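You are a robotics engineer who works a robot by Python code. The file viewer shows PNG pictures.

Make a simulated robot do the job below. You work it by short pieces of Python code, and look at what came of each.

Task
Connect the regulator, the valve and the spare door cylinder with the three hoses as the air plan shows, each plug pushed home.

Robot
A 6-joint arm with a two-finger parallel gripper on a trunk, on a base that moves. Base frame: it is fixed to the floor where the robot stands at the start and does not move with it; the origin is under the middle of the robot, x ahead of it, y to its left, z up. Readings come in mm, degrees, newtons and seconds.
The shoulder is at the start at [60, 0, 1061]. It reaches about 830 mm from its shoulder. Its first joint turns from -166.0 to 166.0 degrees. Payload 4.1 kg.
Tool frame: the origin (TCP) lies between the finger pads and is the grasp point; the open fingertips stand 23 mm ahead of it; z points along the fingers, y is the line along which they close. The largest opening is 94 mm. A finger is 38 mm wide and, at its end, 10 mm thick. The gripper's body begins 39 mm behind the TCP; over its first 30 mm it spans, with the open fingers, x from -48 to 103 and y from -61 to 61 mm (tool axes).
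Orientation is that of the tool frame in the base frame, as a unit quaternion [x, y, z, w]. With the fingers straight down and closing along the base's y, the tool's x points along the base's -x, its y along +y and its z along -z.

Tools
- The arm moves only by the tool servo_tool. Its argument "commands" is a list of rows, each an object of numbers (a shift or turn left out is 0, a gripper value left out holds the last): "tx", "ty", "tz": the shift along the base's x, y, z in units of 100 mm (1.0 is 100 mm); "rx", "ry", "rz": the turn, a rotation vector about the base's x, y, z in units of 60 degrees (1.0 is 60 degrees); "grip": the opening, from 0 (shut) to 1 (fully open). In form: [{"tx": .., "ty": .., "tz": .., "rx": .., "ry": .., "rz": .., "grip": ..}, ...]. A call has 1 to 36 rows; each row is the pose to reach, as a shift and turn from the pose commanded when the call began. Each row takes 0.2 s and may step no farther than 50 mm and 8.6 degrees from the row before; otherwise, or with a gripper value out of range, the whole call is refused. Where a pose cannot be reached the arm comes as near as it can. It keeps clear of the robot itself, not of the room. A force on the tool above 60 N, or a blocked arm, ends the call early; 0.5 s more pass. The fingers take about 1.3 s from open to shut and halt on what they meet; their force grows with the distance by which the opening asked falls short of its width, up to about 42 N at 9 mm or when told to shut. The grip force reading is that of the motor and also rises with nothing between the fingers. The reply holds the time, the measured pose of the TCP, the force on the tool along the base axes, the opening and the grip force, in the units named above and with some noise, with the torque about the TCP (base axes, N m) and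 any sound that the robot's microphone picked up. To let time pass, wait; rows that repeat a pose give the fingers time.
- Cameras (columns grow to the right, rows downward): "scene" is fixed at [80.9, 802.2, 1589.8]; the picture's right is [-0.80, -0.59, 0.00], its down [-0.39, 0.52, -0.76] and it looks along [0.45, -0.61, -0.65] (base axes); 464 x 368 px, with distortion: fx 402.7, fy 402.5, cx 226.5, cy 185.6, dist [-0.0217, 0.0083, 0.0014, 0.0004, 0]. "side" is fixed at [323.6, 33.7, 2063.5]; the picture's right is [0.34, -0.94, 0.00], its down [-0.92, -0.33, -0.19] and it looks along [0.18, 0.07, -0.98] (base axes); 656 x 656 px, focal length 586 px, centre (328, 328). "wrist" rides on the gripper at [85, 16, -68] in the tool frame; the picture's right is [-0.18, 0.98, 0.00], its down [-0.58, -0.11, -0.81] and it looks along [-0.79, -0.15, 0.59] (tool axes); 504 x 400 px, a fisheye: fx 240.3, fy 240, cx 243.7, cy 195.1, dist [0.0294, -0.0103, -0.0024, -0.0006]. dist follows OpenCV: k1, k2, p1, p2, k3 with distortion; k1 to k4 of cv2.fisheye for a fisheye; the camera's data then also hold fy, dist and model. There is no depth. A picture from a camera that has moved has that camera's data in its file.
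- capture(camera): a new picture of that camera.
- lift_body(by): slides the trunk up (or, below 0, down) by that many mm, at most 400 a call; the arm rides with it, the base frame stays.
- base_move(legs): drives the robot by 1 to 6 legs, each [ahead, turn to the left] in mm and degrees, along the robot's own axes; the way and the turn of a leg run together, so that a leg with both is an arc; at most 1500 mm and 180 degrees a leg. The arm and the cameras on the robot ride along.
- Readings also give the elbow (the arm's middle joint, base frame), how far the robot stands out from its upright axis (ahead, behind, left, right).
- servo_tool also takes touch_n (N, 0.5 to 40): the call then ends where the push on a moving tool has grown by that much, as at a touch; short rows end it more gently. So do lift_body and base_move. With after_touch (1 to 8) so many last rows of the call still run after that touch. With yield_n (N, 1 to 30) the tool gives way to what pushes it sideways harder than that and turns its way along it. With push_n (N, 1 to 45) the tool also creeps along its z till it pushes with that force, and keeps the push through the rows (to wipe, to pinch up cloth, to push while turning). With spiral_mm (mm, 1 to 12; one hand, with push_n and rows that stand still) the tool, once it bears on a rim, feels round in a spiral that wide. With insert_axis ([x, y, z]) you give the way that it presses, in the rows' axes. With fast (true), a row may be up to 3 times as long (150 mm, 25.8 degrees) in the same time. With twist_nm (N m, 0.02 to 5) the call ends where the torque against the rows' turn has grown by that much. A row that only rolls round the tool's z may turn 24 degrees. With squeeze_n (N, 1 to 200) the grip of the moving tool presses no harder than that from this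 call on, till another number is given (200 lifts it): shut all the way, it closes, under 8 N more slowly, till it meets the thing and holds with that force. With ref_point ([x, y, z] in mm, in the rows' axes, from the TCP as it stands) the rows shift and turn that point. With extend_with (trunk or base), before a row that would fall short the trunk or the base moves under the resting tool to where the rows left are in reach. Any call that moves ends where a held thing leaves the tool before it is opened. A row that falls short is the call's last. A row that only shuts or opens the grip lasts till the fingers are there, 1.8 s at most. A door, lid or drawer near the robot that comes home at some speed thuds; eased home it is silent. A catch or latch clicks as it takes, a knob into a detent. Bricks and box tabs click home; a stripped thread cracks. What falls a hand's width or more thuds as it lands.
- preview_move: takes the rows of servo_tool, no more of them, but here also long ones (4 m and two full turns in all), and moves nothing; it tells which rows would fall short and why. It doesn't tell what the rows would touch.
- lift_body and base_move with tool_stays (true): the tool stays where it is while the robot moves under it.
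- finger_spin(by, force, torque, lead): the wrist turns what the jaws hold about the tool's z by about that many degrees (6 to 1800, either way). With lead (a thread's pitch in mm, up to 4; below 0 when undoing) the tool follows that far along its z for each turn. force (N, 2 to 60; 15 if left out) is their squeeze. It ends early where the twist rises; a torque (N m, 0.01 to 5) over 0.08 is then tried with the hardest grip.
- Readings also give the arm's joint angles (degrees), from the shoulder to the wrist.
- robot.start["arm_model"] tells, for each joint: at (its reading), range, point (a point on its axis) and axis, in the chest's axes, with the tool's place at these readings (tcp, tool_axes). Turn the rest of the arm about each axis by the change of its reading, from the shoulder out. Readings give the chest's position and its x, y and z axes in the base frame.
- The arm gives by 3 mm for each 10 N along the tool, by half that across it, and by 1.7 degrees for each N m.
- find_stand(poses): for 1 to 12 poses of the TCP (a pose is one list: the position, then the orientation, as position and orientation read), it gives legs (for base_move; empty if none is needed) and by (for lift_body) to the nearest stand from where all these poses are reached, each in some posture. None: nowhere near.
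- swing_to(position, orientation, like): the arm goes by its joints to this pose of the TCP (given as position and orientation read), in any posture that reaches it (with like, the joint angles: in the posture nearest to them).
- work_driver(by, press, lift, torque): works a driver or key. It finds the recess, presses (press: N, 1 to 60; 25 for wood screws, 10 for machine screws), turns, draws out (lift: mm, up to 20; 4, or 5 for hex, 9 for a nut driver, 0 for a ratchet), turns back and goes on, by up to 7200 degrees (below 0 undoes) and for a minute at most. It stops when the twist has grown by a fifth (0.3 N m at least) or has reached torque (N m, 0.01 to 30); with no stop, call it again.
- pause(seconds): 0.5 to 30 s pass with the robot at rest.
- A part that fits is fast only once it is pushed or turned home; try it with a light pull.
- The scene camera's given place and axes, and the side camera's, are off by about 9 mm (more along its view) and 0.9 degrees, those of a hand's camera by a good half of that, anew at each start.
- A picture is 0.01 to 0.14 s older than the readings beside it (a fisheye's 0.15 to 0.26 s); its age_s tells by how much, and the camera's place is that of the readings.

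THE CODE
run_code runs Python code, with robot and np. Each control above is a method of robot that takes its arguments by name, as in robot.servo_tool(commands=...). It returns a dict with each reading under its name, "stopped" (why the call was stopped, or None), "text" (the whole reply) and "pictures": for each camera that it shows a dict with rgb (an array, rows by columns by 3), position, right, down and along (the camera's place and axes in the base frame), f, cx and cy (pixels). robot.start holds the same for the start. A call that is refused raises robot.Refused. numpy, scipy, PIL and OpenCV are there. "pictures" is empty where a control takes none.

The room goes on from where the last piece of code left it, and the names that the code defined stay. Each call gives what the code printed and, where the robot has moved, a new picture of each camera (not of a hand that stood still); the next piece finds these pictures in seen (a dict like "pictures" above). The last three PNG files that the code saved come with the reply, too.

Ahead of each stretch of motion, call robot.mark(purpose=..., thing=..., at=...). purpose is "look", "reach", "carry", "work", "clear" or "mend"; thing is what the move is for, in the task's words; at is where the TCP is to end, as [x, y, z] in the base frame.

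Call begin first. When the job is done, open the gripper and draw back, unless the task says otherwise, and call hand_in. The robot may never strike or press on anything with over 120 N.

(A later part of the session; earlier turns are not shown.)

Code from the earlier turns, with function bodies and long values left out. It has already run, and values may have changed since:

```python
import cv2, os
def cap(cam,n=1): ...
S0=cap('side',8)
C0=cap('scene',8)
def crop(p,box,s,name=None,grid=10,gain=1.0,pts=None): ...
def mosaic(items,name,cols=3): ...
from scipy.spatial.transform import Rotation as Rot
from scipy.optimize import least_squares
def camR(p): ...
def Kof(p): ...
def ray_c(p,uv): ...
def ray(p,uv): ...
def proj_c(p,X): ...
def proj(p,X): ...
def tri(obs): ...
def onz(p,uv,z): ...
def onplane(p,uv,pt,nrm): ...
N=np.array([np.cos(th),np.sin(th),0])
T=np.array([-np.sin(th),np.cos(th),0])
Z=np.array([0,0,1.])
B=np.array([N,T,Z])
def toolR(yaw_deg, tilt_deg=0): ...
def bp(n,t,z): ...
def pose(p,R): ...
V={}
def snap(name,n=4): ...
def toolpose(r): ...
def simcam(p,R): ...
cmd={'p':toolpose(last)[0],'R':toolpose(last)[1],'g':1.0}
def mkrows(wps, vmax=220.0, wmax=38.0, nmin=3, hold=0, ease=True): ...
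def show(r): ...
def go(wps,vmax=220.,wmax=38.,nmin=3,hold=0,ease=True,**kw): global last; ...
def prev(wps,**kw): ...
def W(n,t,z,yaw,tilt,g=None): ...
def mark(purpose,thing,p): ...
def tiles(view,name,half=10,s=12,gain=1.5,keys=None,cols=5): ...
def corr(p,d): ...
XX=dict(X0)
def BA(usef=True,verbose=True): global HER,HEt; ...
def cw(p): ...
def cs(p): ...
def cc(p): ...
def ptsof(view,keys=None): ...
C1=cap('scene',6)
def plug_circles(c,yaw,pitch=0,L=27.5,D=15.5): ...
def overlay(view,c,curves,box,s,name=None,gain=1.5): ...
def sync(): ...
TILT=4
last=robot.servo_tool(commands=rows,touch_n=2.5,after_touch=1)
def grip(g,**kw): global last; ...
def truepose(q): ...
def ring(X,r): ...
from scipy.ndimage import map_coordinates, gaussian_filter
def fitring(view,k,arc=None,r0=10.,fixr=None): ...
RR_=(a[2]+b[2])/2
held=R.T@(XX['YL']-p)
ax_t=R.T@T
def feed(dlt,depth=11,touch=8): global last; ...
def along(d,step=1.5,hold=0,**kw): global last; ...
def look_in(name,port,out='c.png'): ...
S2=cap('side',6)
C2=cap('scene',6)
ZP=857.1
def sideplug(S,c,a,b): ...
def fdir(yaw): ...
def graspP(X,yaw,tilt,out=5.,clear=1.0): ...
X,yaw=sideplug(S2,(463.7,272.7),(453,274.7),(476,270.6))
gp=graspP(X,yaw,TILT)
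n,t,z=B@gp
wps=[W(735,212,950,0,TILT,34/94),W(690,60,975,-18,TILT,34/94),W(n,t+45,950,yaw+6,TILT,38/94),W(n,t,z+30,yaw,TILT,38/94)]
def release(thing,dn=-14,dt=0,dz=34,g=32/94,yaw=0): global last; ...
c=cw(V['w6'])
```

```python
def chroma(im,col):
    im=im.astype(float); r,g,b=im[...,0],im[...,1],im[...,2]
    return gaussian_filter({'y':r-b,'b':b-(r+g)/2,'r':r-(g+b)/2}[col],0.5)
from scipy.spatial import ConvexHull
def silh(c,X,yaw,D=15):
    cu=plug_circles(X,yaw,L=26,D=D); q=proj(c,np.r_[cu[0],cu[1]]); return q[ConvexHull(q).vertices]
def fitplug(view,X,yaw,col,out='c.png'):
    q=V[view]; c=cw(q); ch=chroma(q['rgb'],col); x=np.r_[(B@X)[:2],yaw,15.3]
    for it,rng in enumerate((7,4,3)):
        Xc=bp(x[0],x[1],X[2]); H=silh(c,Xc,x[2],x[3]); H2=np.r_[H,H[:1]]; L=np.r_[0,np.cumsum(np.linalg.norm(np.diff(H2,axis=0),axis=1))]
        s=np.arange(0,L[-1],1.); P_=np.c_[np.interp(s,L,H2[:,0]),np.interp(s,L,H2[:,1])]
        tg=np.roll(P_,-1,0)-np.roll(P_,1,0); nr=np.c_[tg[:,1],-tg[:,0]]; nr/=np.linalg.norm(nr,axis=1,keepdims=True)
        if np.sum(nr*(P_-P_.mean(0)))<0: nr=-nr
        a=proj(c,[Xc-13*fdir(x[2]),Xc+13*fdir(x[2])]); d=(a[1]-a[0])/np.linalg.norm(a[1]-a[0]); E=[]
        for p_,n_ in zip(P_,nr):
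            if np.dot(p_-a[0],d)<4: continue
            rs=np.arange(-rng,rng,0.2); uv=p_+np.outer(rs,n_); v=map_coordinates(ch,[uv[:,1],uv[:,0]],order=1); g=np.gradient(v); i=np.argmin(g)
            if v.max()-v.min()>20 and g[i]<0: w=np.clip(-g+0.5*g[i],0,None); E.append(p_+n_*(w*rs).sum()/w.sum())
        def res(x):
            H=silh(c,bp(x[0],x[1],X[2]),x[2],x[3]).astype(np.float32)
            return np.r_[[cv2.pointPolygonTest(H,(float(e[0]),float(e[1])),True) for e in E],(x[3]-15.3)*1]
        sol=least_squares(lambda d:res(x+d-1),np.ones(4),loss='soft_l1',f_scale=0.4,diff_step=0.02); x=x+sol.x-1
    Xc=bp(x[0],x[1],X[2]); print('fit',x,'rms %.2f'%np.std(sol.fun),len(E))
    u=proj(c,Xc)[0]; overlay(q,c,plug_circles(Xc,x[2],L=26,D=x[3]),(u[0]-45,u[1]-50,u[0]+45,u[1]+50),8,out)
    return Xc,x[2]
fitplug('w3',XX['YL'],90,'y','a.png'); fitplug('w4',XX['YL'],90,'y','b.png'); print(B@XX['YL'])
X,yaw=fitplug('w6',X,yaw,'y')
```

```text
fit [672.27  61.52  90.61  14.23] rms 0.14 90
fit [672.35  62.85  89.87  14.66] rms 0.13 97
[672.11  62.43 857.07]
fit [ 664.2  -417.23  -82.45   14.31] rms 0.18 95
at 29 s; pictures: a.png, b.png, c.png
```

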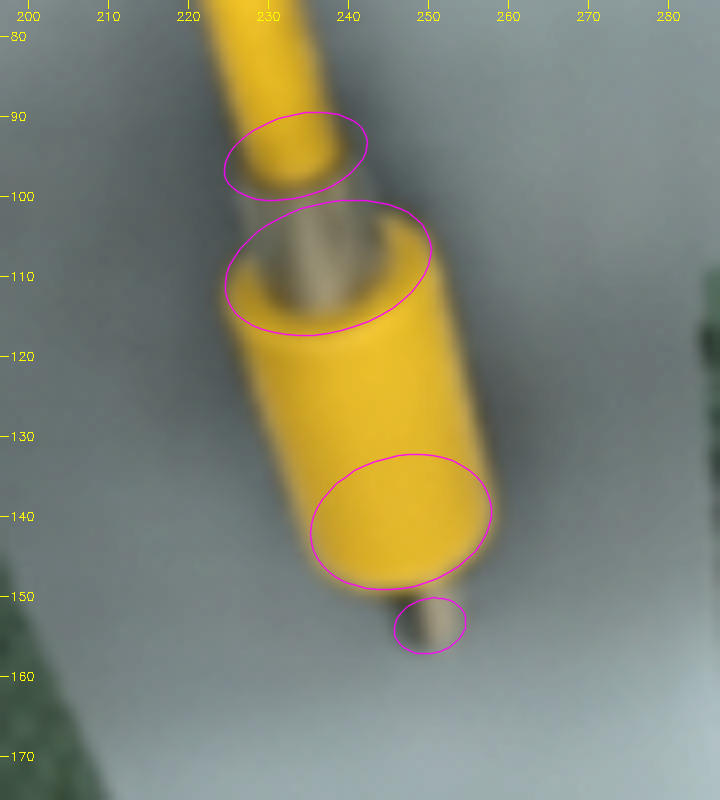

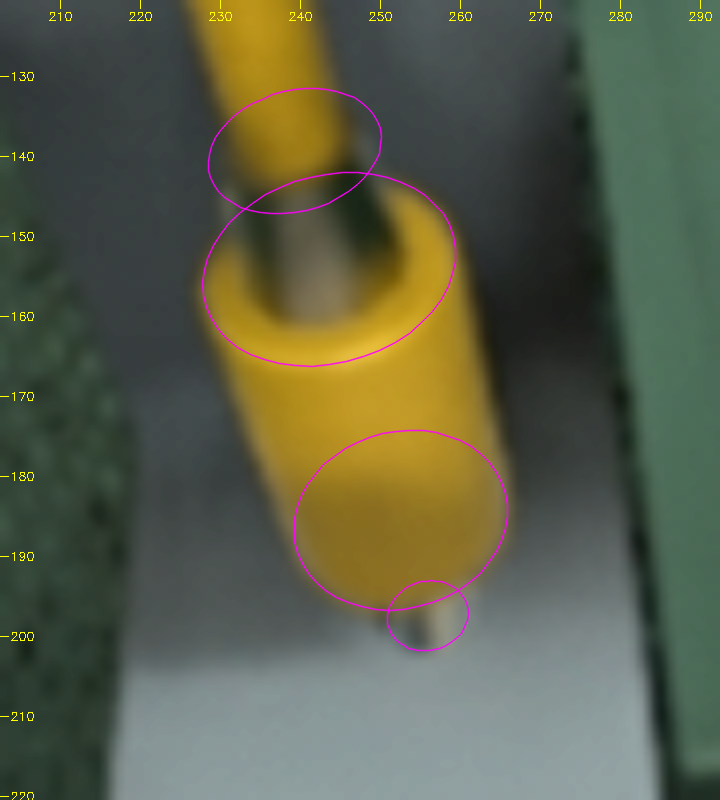

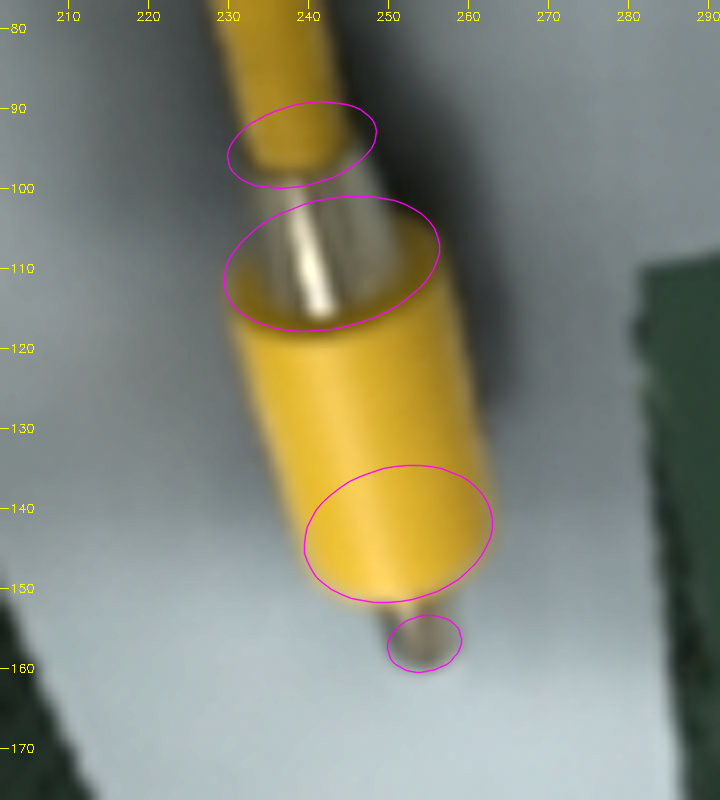

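```python
def descend(X,yaw,tilt,out=5.,clear=1.0,g=30/94):
    gp=graspP(X,yaw,tilt,out,clear); go([(gp,toolR(23.3+yaw,tilt),g)],vmax=60,nmin=4); sync()
descend(X,yaw,TILT)
snap('w7'); X7,yaw7=fitplug('w7',X,yaw,'y')
mosaic([crop(V[k],(215,120,285,215),10,gain=1.5,grid=5) for k in ('w4','w7')],'a.png',2)
```

```text
t 30.3 bench [ 662.23 -406.71  876.4 ] yaw -82.29 tilt 4.02 roll -0.36 F [ 0.05 -0.13 -0.7 ] M [ 0.01 -0.02 -0.01] w 31.3 gf 0.0 stop None
    ['joint angles: [40.1, 64.6, 0.0, 50.3, -3.3, 62.5, 43.9]', "joints allow a turn about the tool's z of: [120.0, -210.0]"]
fit [ 664.55 -416.98  -82.52   14.22] rms 0.23 97
at 30 s; pictures: scene, wrist, side, c.png, a.png
```

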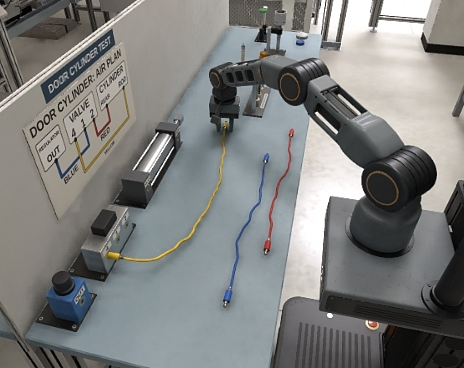

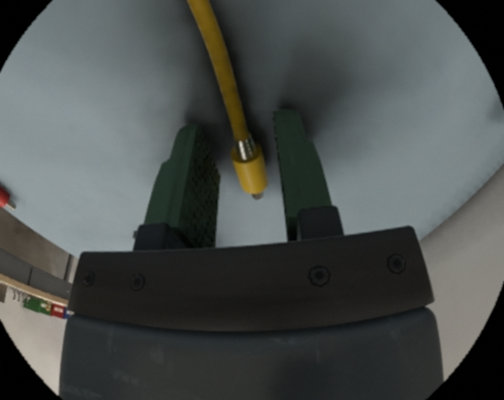

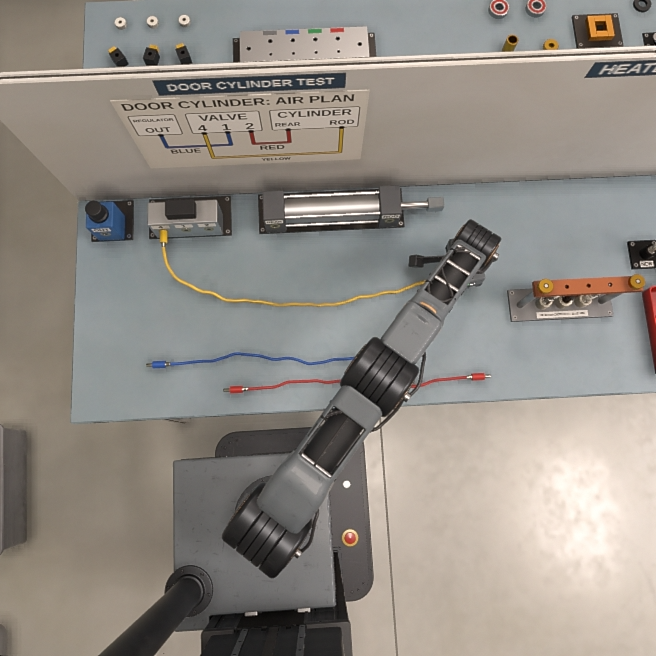

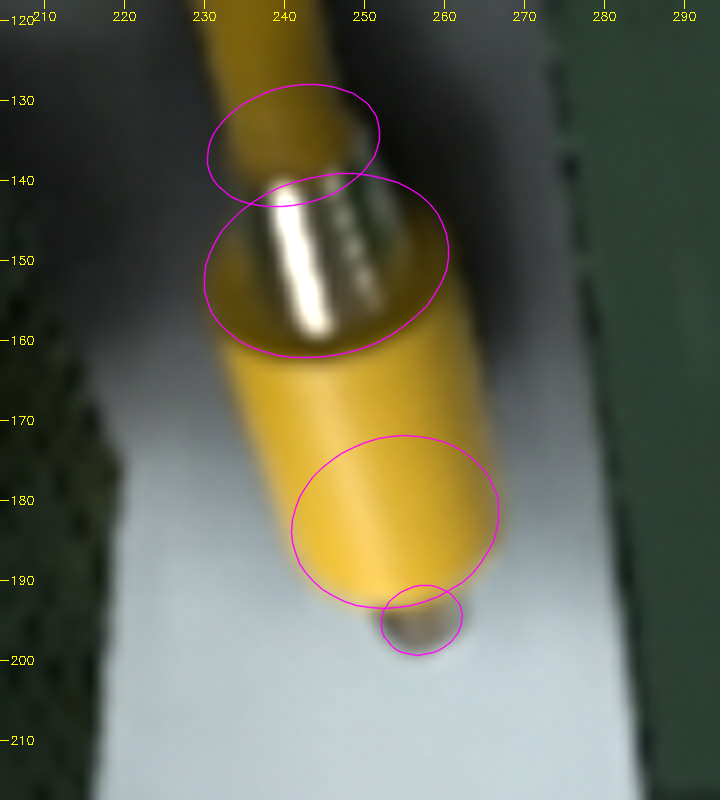

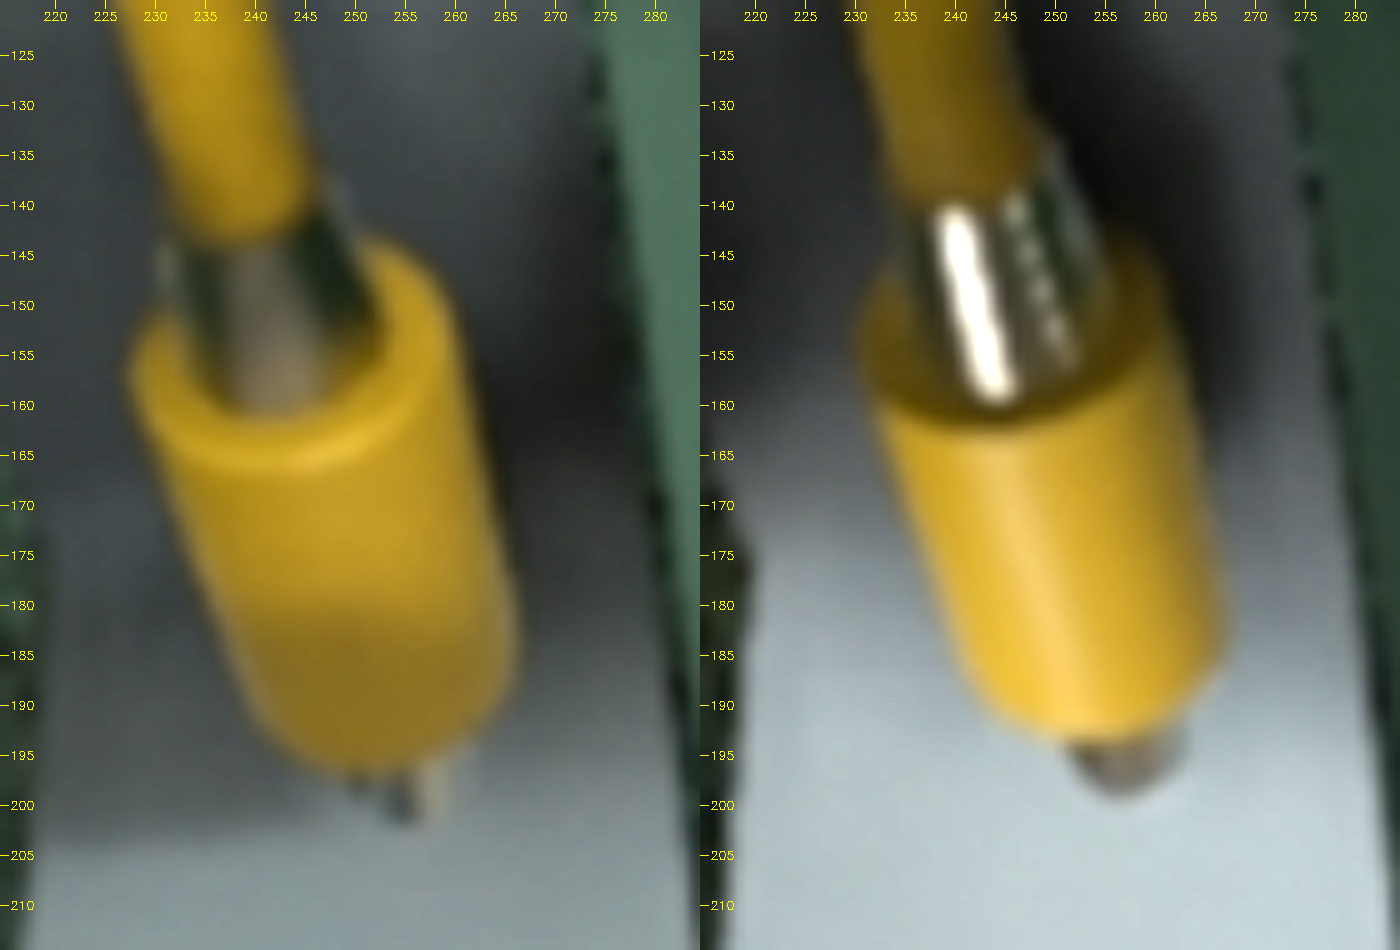

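```python
def close_on(view,X,yaw,tilt,gname,clear=0.9):
    global last,held,ax_t
    p,R=truepose(V[view]); p=(p+toolpose(last)[0])/2; gp=graspP(X,yaw,tilt,5,clear); u=fdir(yaw+90)
    d=u*np.dot(gp-p,u)+Z*(gp[2]-p[2]); print('adjust',B@d)
    if np.linalg.norm(d)<1.0: rows=[{'grip':0.}]
    else:
        r=dict(tx=float(d[0]/100),ty=float(d[1]/100),tz=float(d[2]/100)); rows=[dict(r),dict(r,grip=0.)]
    last=robot.servo_tool(commands=rows); cmd['g']=0.; sync(); show(last)
    snap(gname); p,R=truepose(V[gname]); held=R.T@(X-p); print('held',held); held[1]=0; ax_t=R.T@fdir(yaw); ax_t[1]=0
    return inhand(gname)
def inhand(view,out='c.png',extra=[]):
    p,R=truepose(V[view]); f=B@(R@ax_t)
    return overlay(V[view],cw(V[view]),plug_circles(p+R@held,np.degrees(np.arctan2(f[1],f[0])),np.degrees(np.arcsin(f[2])),L=26,D=14.8)+extra,(200,115,300,240),8,out,gain=1.9)
close_on('w7',X7,yaw7,TILT,'g2');
```

```text
adjust [ 1.16  0.15 -1.81]
t 31.4 bench [ 661.83 -405.12  873.7 ] yaw -82.29 tilt 3.92 roll -0.42 F [1.56 0.09 0.  ] M [0.02 0.02 0.02] w 13.3 gf 42.3 stop None
    ['joint angles: [40.0, 64.8, 0.0, 50.3, -3.3, 62.3, 44.0]', "joints allow a turn about the tool's z of: [120.0, -210.0]"]
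held [-11.5    0.6   17.65]
at 31 s; pictures: scene, wrist, side, c.png
```

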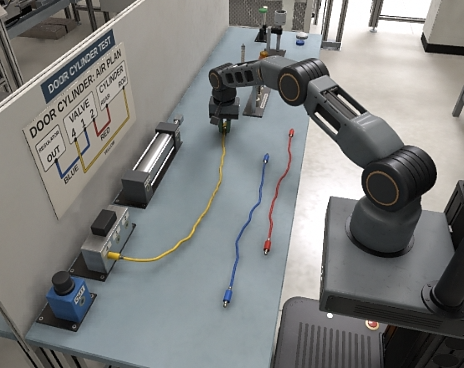

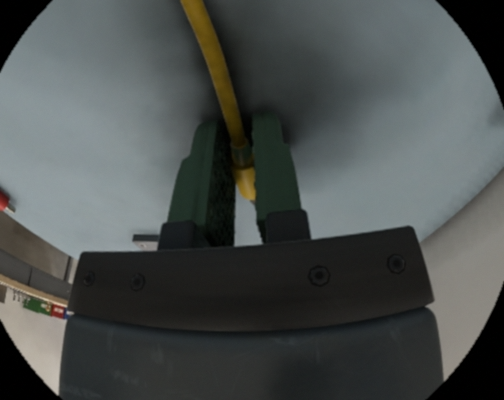

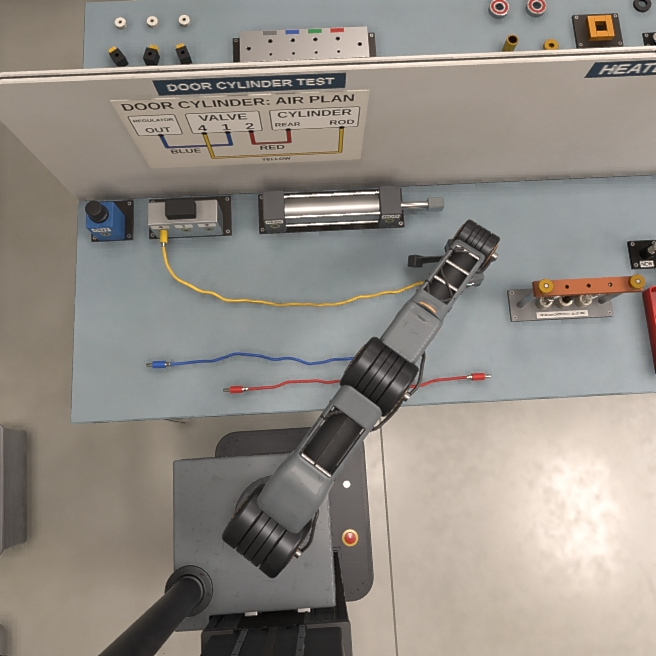

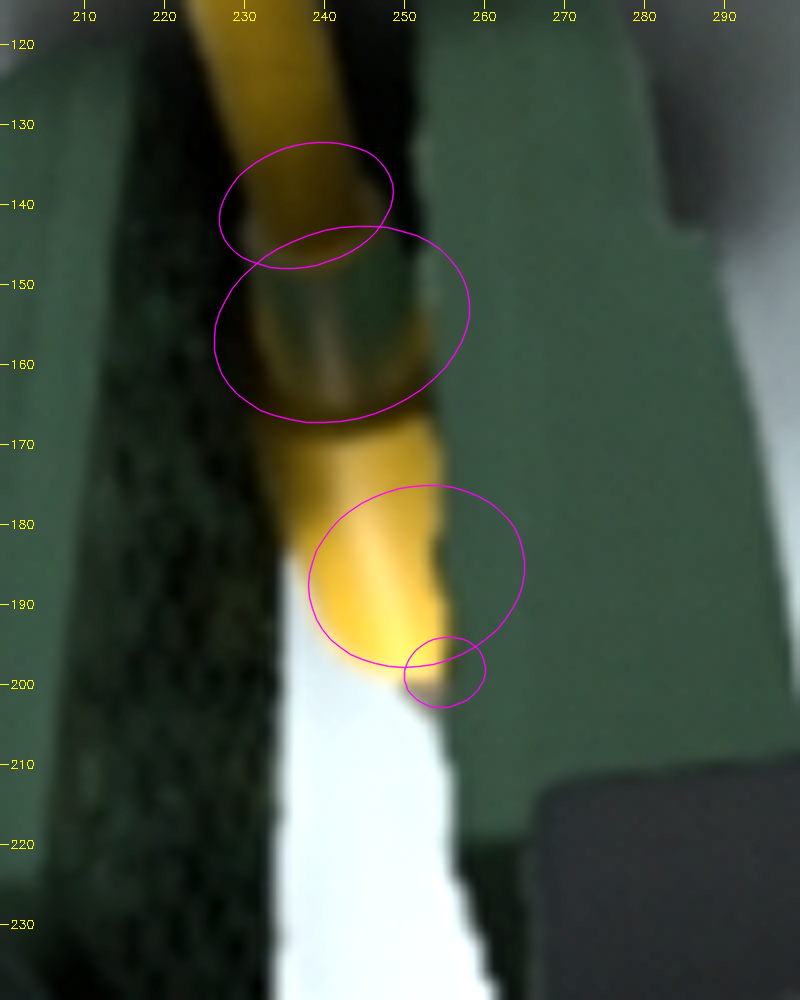

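```python
held=held+[-0.8,0,-0.4]
def portpose(port,gap):
    tilt=np.degrees(np.arctan2(ax_t[2],-ax_t[0])); R=toolR(23.3,tilt); return XX[port]-N*gap-R@(held+ax_t*26),tilt
pp_,tl=portpose('ROD',16); n,t,z=B@pp_; print(n,t,z,tl)
mark('carry','yellow hose plug to cylinder port ROD',portpose('ROD',-14)[0])
go([W(664,-392,900,-78,TILT),W(684,-296,915,-36,TILT),W(n,t,z,0,TILT)],vmax=170); sync()
snap('w8'); pp=ptsof('w8')
crop(V['w8'],(60,90,504,260),3.5,'a.png',gain=1.6,grid=20,pts=list(pp.values()))
d=fitring('w8','ROD',arc=(130,235),fixr=RR_)
inhand('w8',extra=[ring(d[1],10.4)])
p,R=truepose(V['w8']); tip=p+R@(held+ax_t*26); print('port-tip',B@(XX['ROD']-tip),B@(d[1]-tip))
```

```text
723.1441696813935 -262.4319653066552 910.8059212045711 3.9597676721574175
t 34.9 bench [ 725.3  -260.54  909.8 ] yaw -0.10 tilt 3.93 roll -0.22 F [ 0.6   0.39 -1.4 ] M [-0.03 -0.02  0.  ] w 13.3 gf 42.4 stop None
    ['joint angles: [26.8, 54.0, 0.0, 64.2, 1.8, 58.1, -27.3]', "joints allow a turn about the tool's z of: [200.0, -140.0]"]
w8 ROD n 24 dt,dz,r [-2.21  0.19 10.42] rms 0.14 [256.25 212.96]
port-tip [13.43  0.7   1.41] [13.43 -1.51  1.6 ]
at 35 s; pictures: scene, wrist, side, a.png, c.png
```

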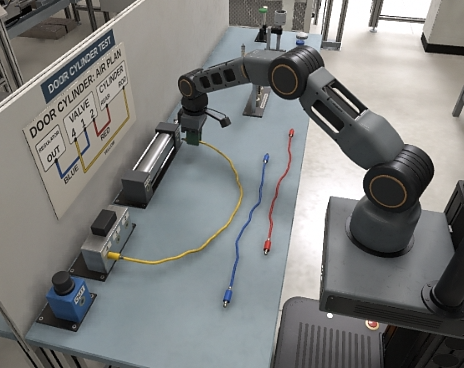

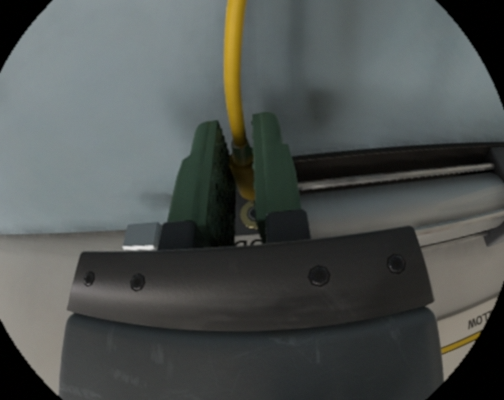

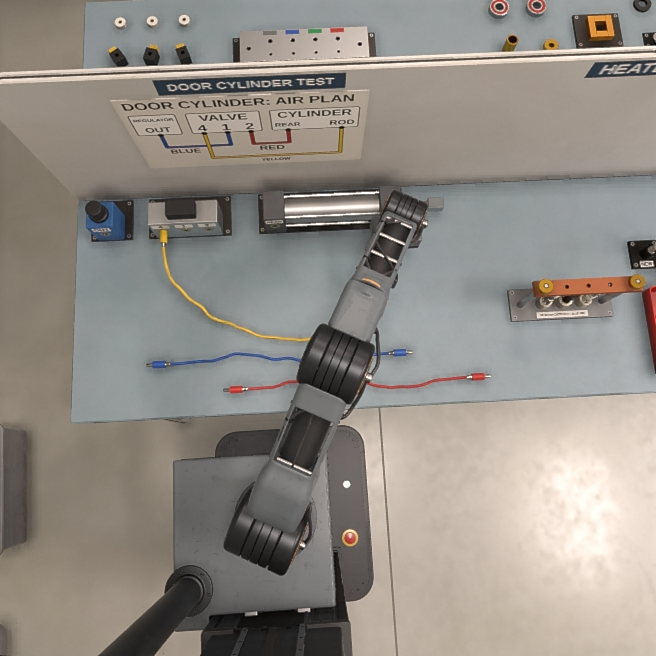

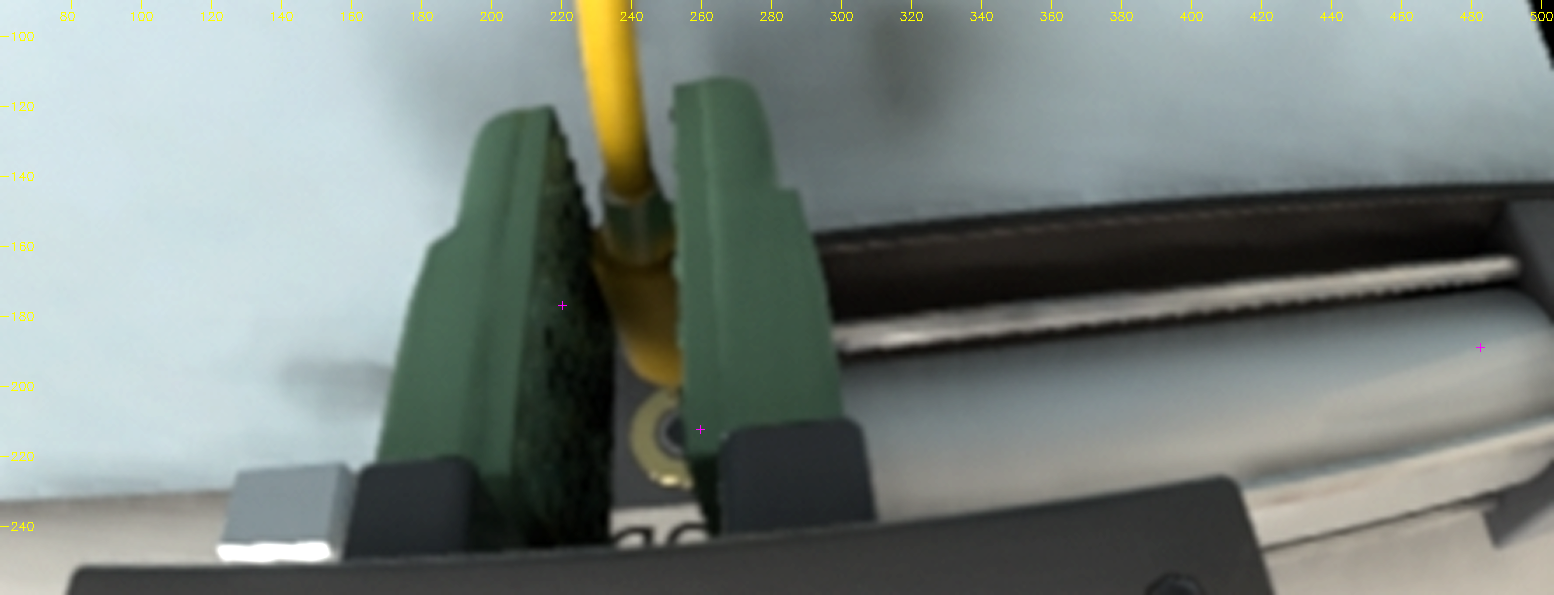

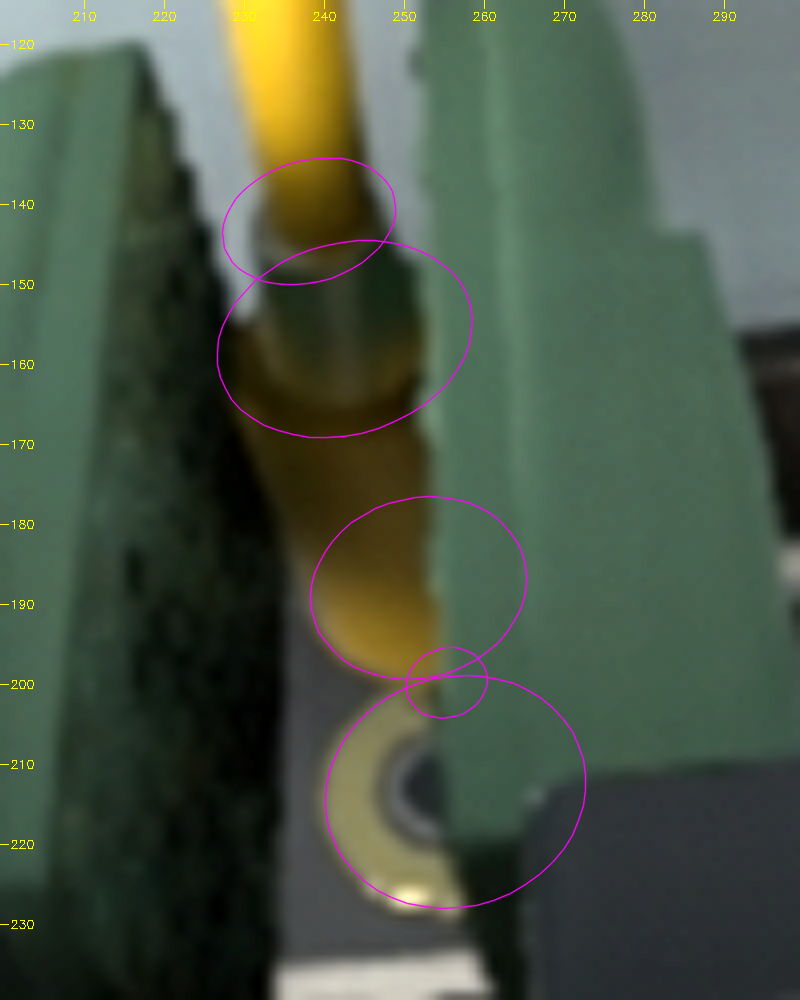

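```python
def depth(port):
    p,R=toolpose(last); return float(N@(p+R@(held+ax_t*26)-XX[port]))
mark('work','yellow hose plug into cylinder port ROD',portpose('ROD',-14)[0])
feed(B@(d[1]-tip)); print('depth',depth('ROD'))
if depth('ROD')>5:
    along(14+4.5-depth('ROD'),touch_n=32); print('depth',depth('ROD'))
look_in('i4','ROD');
```

```text
t 37.6 bench [ 744.83 -264.48  912.1 ] yaw 0.27 tilt 3.87 roll 0.01 F [-1.24 -1.1  -0.2 ] M [ 0.01 -0.01 -0.02] w 13.3 gf 41.7 stop stopped in row 10: the force on the tool changed by as much as was asked; the commanded pose now lies on the row's line, as far along as the tool got
    ['joint angles: [26.2, 58.8, 0.0, 55.0, 1.8, 62.8, -26.9]', "joints allow a turn about the tool's z of: [200.0, -140.0]", "stopped in row 10: the force on the tool changed by as much as was asked; the commanded pose now lies on the row's line, as far along as the tool got"]
depth 5.657464672871526
t 39.6 bench [ 750.71 -264.73  912.6 ] yaw 0.13 tilt 3.30 roll 0.13 F [-18.8    1.35   0.  ] M [0.02 0.2  0.02] w 13.3 gf 42.2 stop None
    ['joint angles: [25.8, 61.0, 0.0, 50.9, 1.6, 65.2, -26.3]', "joints allow a turn about the tool's z of: [190.0, -140.0]", 'heard: snap']
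depth 11.376404658088038
tcp [ 751.06 -263.11  912.33] port-tip [-11.7    0.6   -1.01]
at 40 s; pictures: scene, wrist, side, c.png
```

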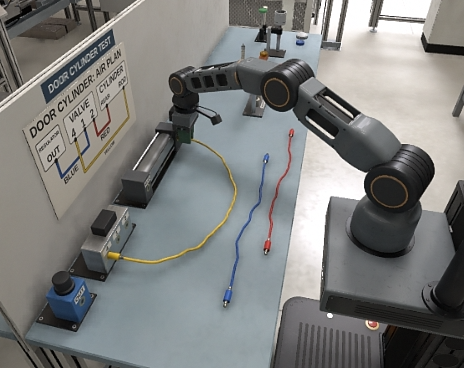

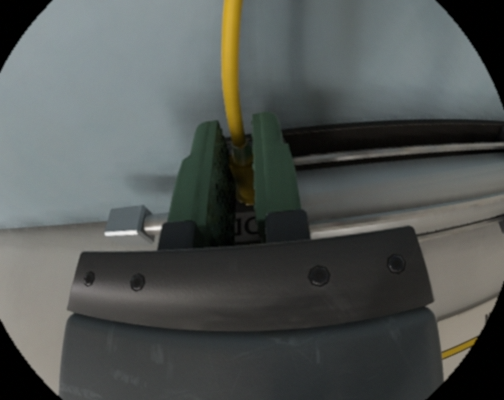

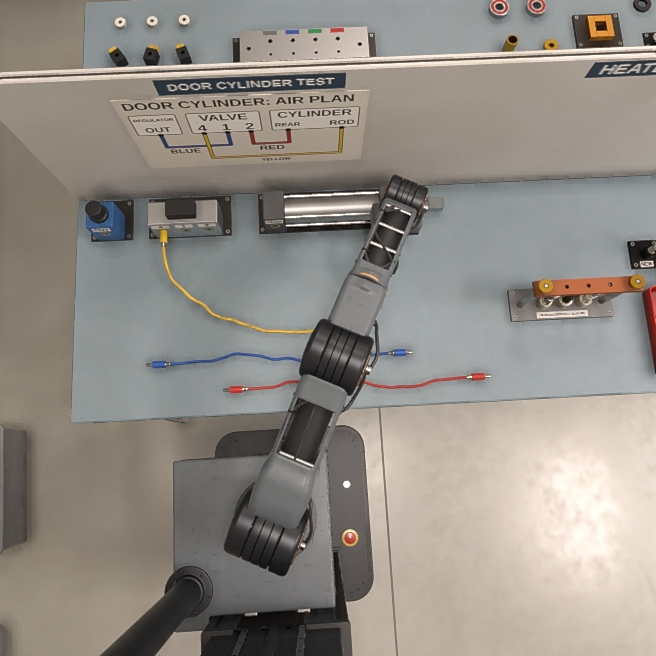

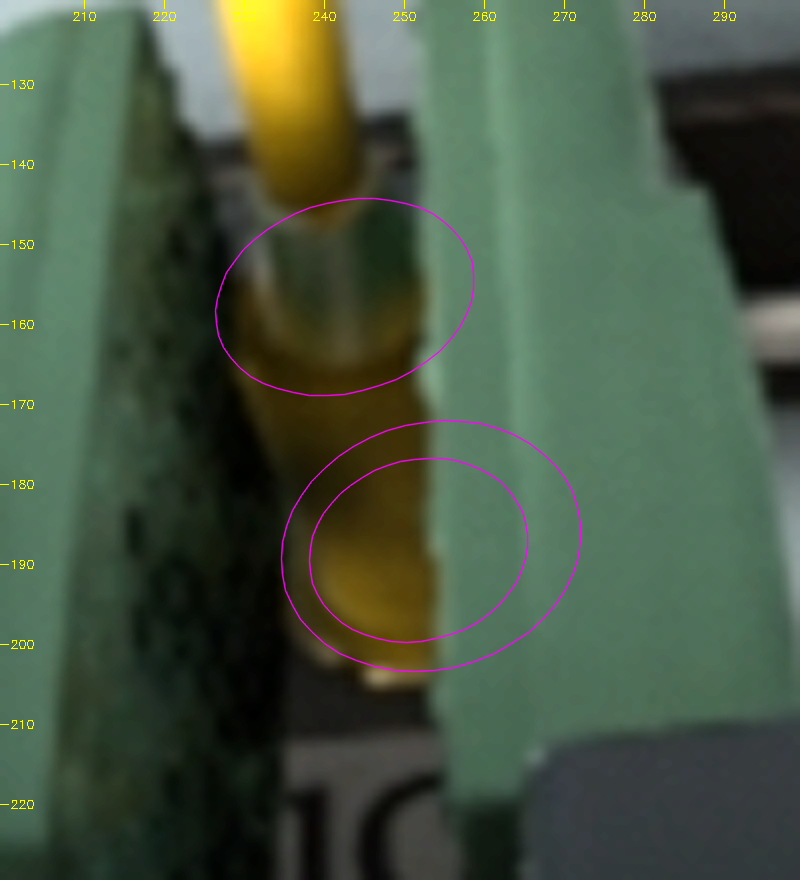

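```python
along(-9.3,step=2.5,hold=2,touch_n=30); print('depth',depth('ROD'))
S3=cap('side',6)
s_,c_=cs(S0),cc(C0)
for k,a,b in [('knob',(92.7,207.5),(60.8,277)),('sol',(164.8,214.8),(103,228.5)),('sol2',(193,213.3),(114,211)),('regtop',(85.5,227),(70.5,301.5))]:
    X,e=tri([(s_,a),(c_,b)]); print(k,B@X,e)
    if k=='knob': KN=X
ph=np.linspace(0,2*np.pi,48); hc=lambda X,r: X+r*(np.outer(np.cos(ph),T)+np.outer(np.sin(ph),N))
mosaic([overlay(S0,s_,[hc(KN,15)],(78,195,128,245),12),overlay(C0,c_,[hc(KN,15)],(45,265,95,315),12),overlay(S3,s_,plug_circles(XX['BL'],90,L=26,D=15),(135,340,185,390),12)],'a.png')
```

```text
t 41.0 bench [ 750.49 -264.74  912.1 ] yaw 0.15 tilt 4.07 roll -0.14 F [ 3.22 -0.62 -2.2 ] M [-0.07  0.06  0.03] w 13.3 gf 41.9 stop None
    ['mean force: [2.82, 0.8, -1.57]', 'joint angles: [26.0, 59.7, 0.0, 53.4, 1.9, 63.2, -26.6]', "joints allow a turn about the tool's z of: [200.0, -140.0]"]
depth 11.37433956711924
knob [805.81 336.72 963.54] [0.9362944440003746, 0.9362944440006682]
sol [787.84 195.66 956.21] [0.3762604942922676, 0.37626049429236574]
sol2 [788.65 139.37 955.53] [0.4383964847843274, 0.4383964847843704]
regtop [779.16 363.45 930.02] [0.7578975383023295, 0.7578975383023788]
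at 41 s; pictures: scene, wrist, side, a.png
```

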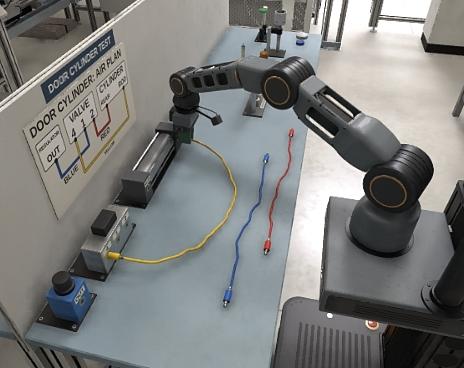

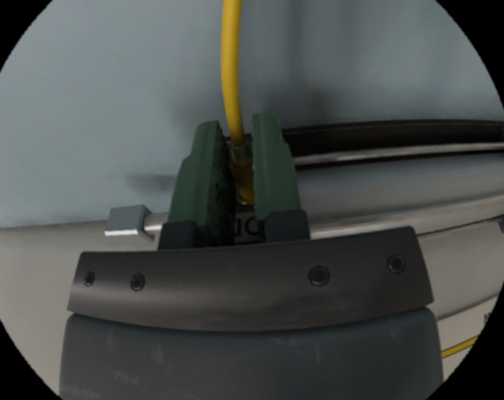

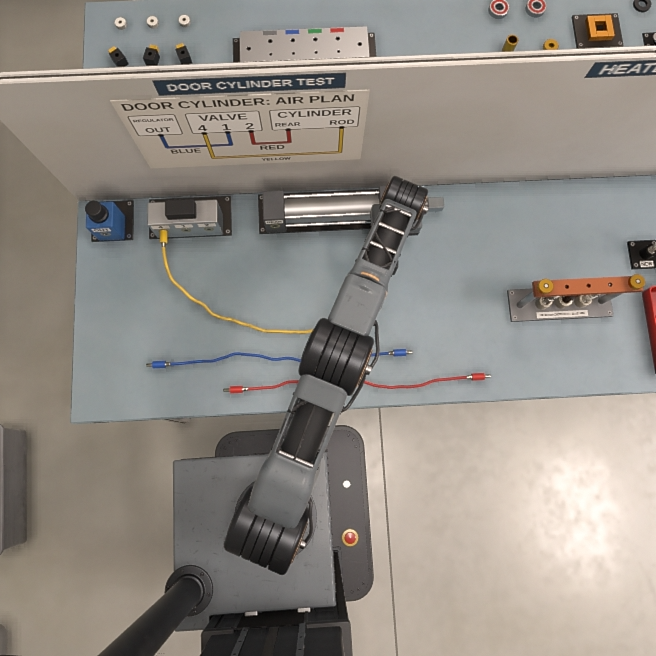

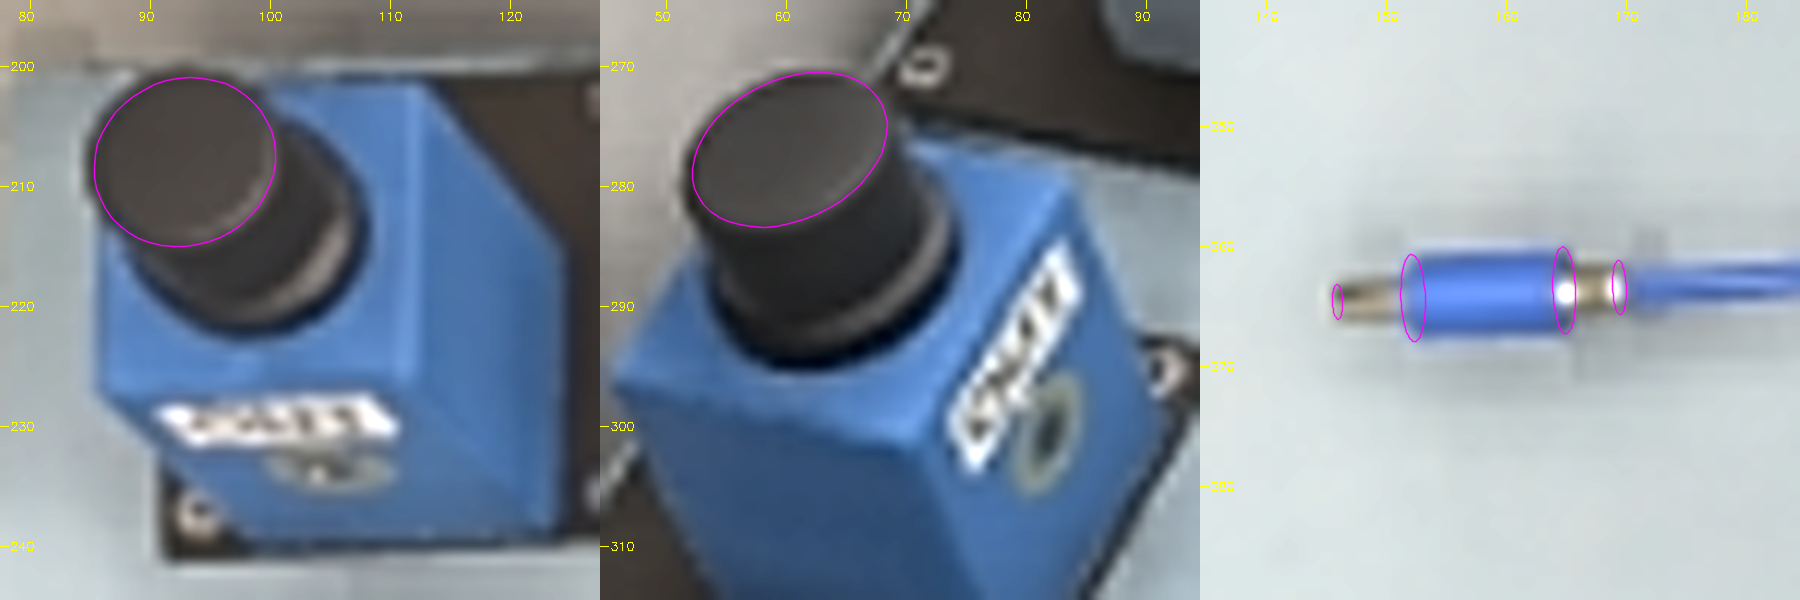

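```python
def boxcur(p,R,x0=-48,z0=-46,z1=-80,y=20):
    return [np.array([[x0,y,z0],[x0,-y,z0],[x0,-y,z1],[x0,y,z1]])@R.T+p, np.array([[-25,50,-39],[-25,-50,-39],[25,-50,-39],[25,50,-39]])@R.T+p]
C3=cap('scene',6)
pa,Ra=truepose(V['w3']); pb,Rb=truepose(V['w0']); pc,Rc=toolpose(last); pd,Rd=truepose(V['i3'])
mosaic([overlay(C1,cc(C1),boxcur(pa,Ra),(150,170,200,220),12),overlay(C0,cc(C0),boxcur(pb,Rb),(350,0,400,50),12,gain=1.2),overlay(S0,cs(S0),boxcur(pb,Rb),(490,430,540,480),12,gain=1.2),
overlay(C3,cc(C3),boxcur(pc,Rc),(165,100,215,150),12),overlay(C2,cc(C2),boxcur(pd,Rd),(85,215,135,265),12)],'a.png')
```

```text
at 41 s; pictures: a.png
```

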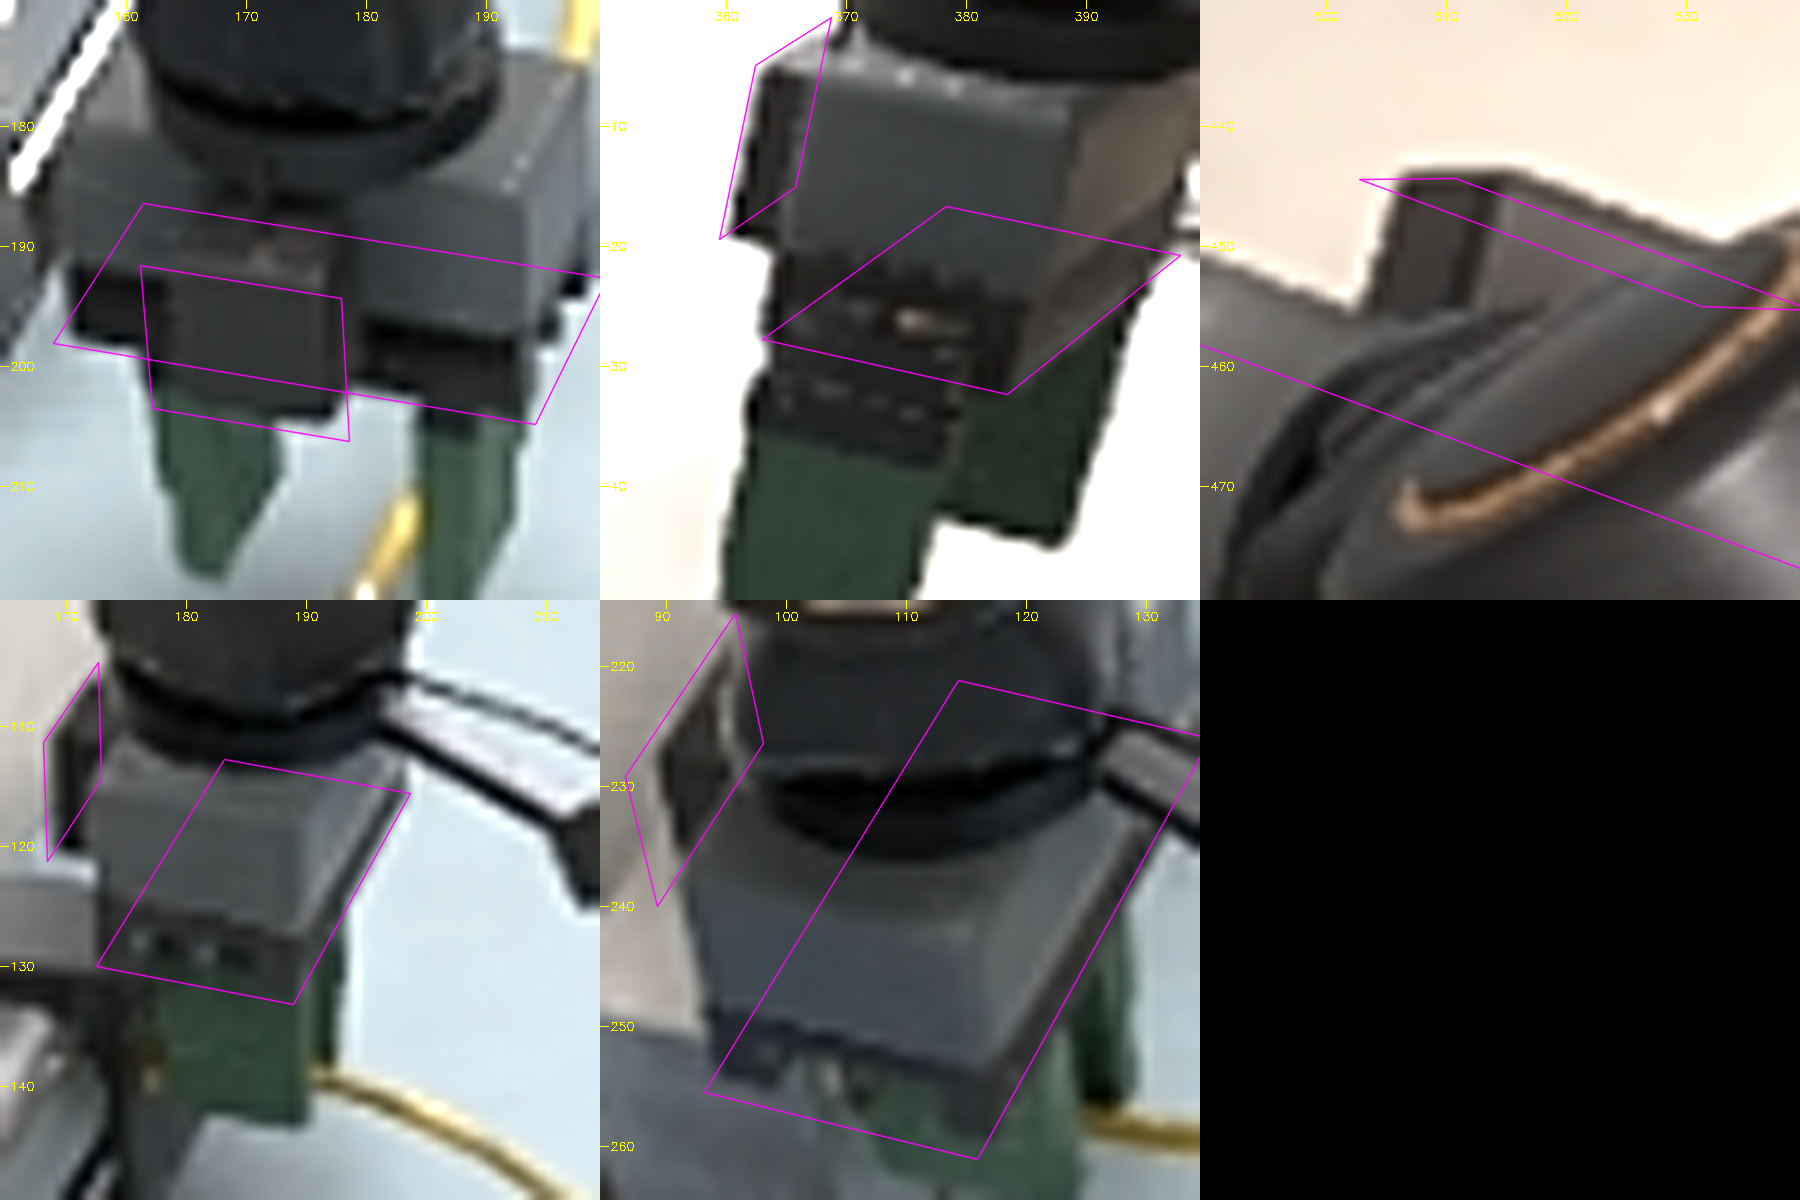

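```python
cmd['p']=cmd['p']-2*N
release('yellow hose plug in cylinder port ROD')
snap('r2'); crop(V['r2'],(150,40,330,220),5,'a.png',gain=1.5)
X,yaw=XX['BL'].copy(),90.; X[2]=ZP
gp=graspP(X,yaw,7,10); n,t,z=B@gp
wps=[W(665,-150,968,22,5,34/94),W(n+14,t-50,945,82,7,38/94),W(n,t,z+30,yaw,7,38/94)]
prev(wps+[W(n,t,z,yaw,7)],vmax=200)
mark('reach','blue hose, left plug',gp)
go(wps,vmax=205); sync()
snap('w9'); X,yaw=fitplug('w9',X,yaw,'b')
```

```text
t 43.0 bench [ 733.35 -264.33  947.8 ] yaw 0.15 tilt 4.07 roll -0.14 F [ 0.01 -0.98  0.  ] M [-0.02  0.01 -0.01] w 32.4 gf 0.1 stop None
    ['joint angles: [26.7, 53.2, 0.0, 59.1, 1.9, 63.9, -27.3]', "joints allow a turn about the tool's z of: [200.0, -140.0]"]
22 every row is in reach
t 47.5 bench [502.22 216.83 903.1 ] yaw 89.84 tilt 7.22 roll 0.09 F [0.13 0.05 0.  ] M [0.01 0.01 0.03] w 38.2 gf 0.0 stop None
    ['joint angles: [-31.1, 22.0, 0.0, 123.5, 11.9, 31.4, -68.5]', "joints allow a turn about the tool's z of: [240.0, -100.0]"]
fit [502.25 234.6   89.1   14.3 ] rms 0.21 88
at 48 s; pictures: scene, wrist, side, a.png, c.png
```

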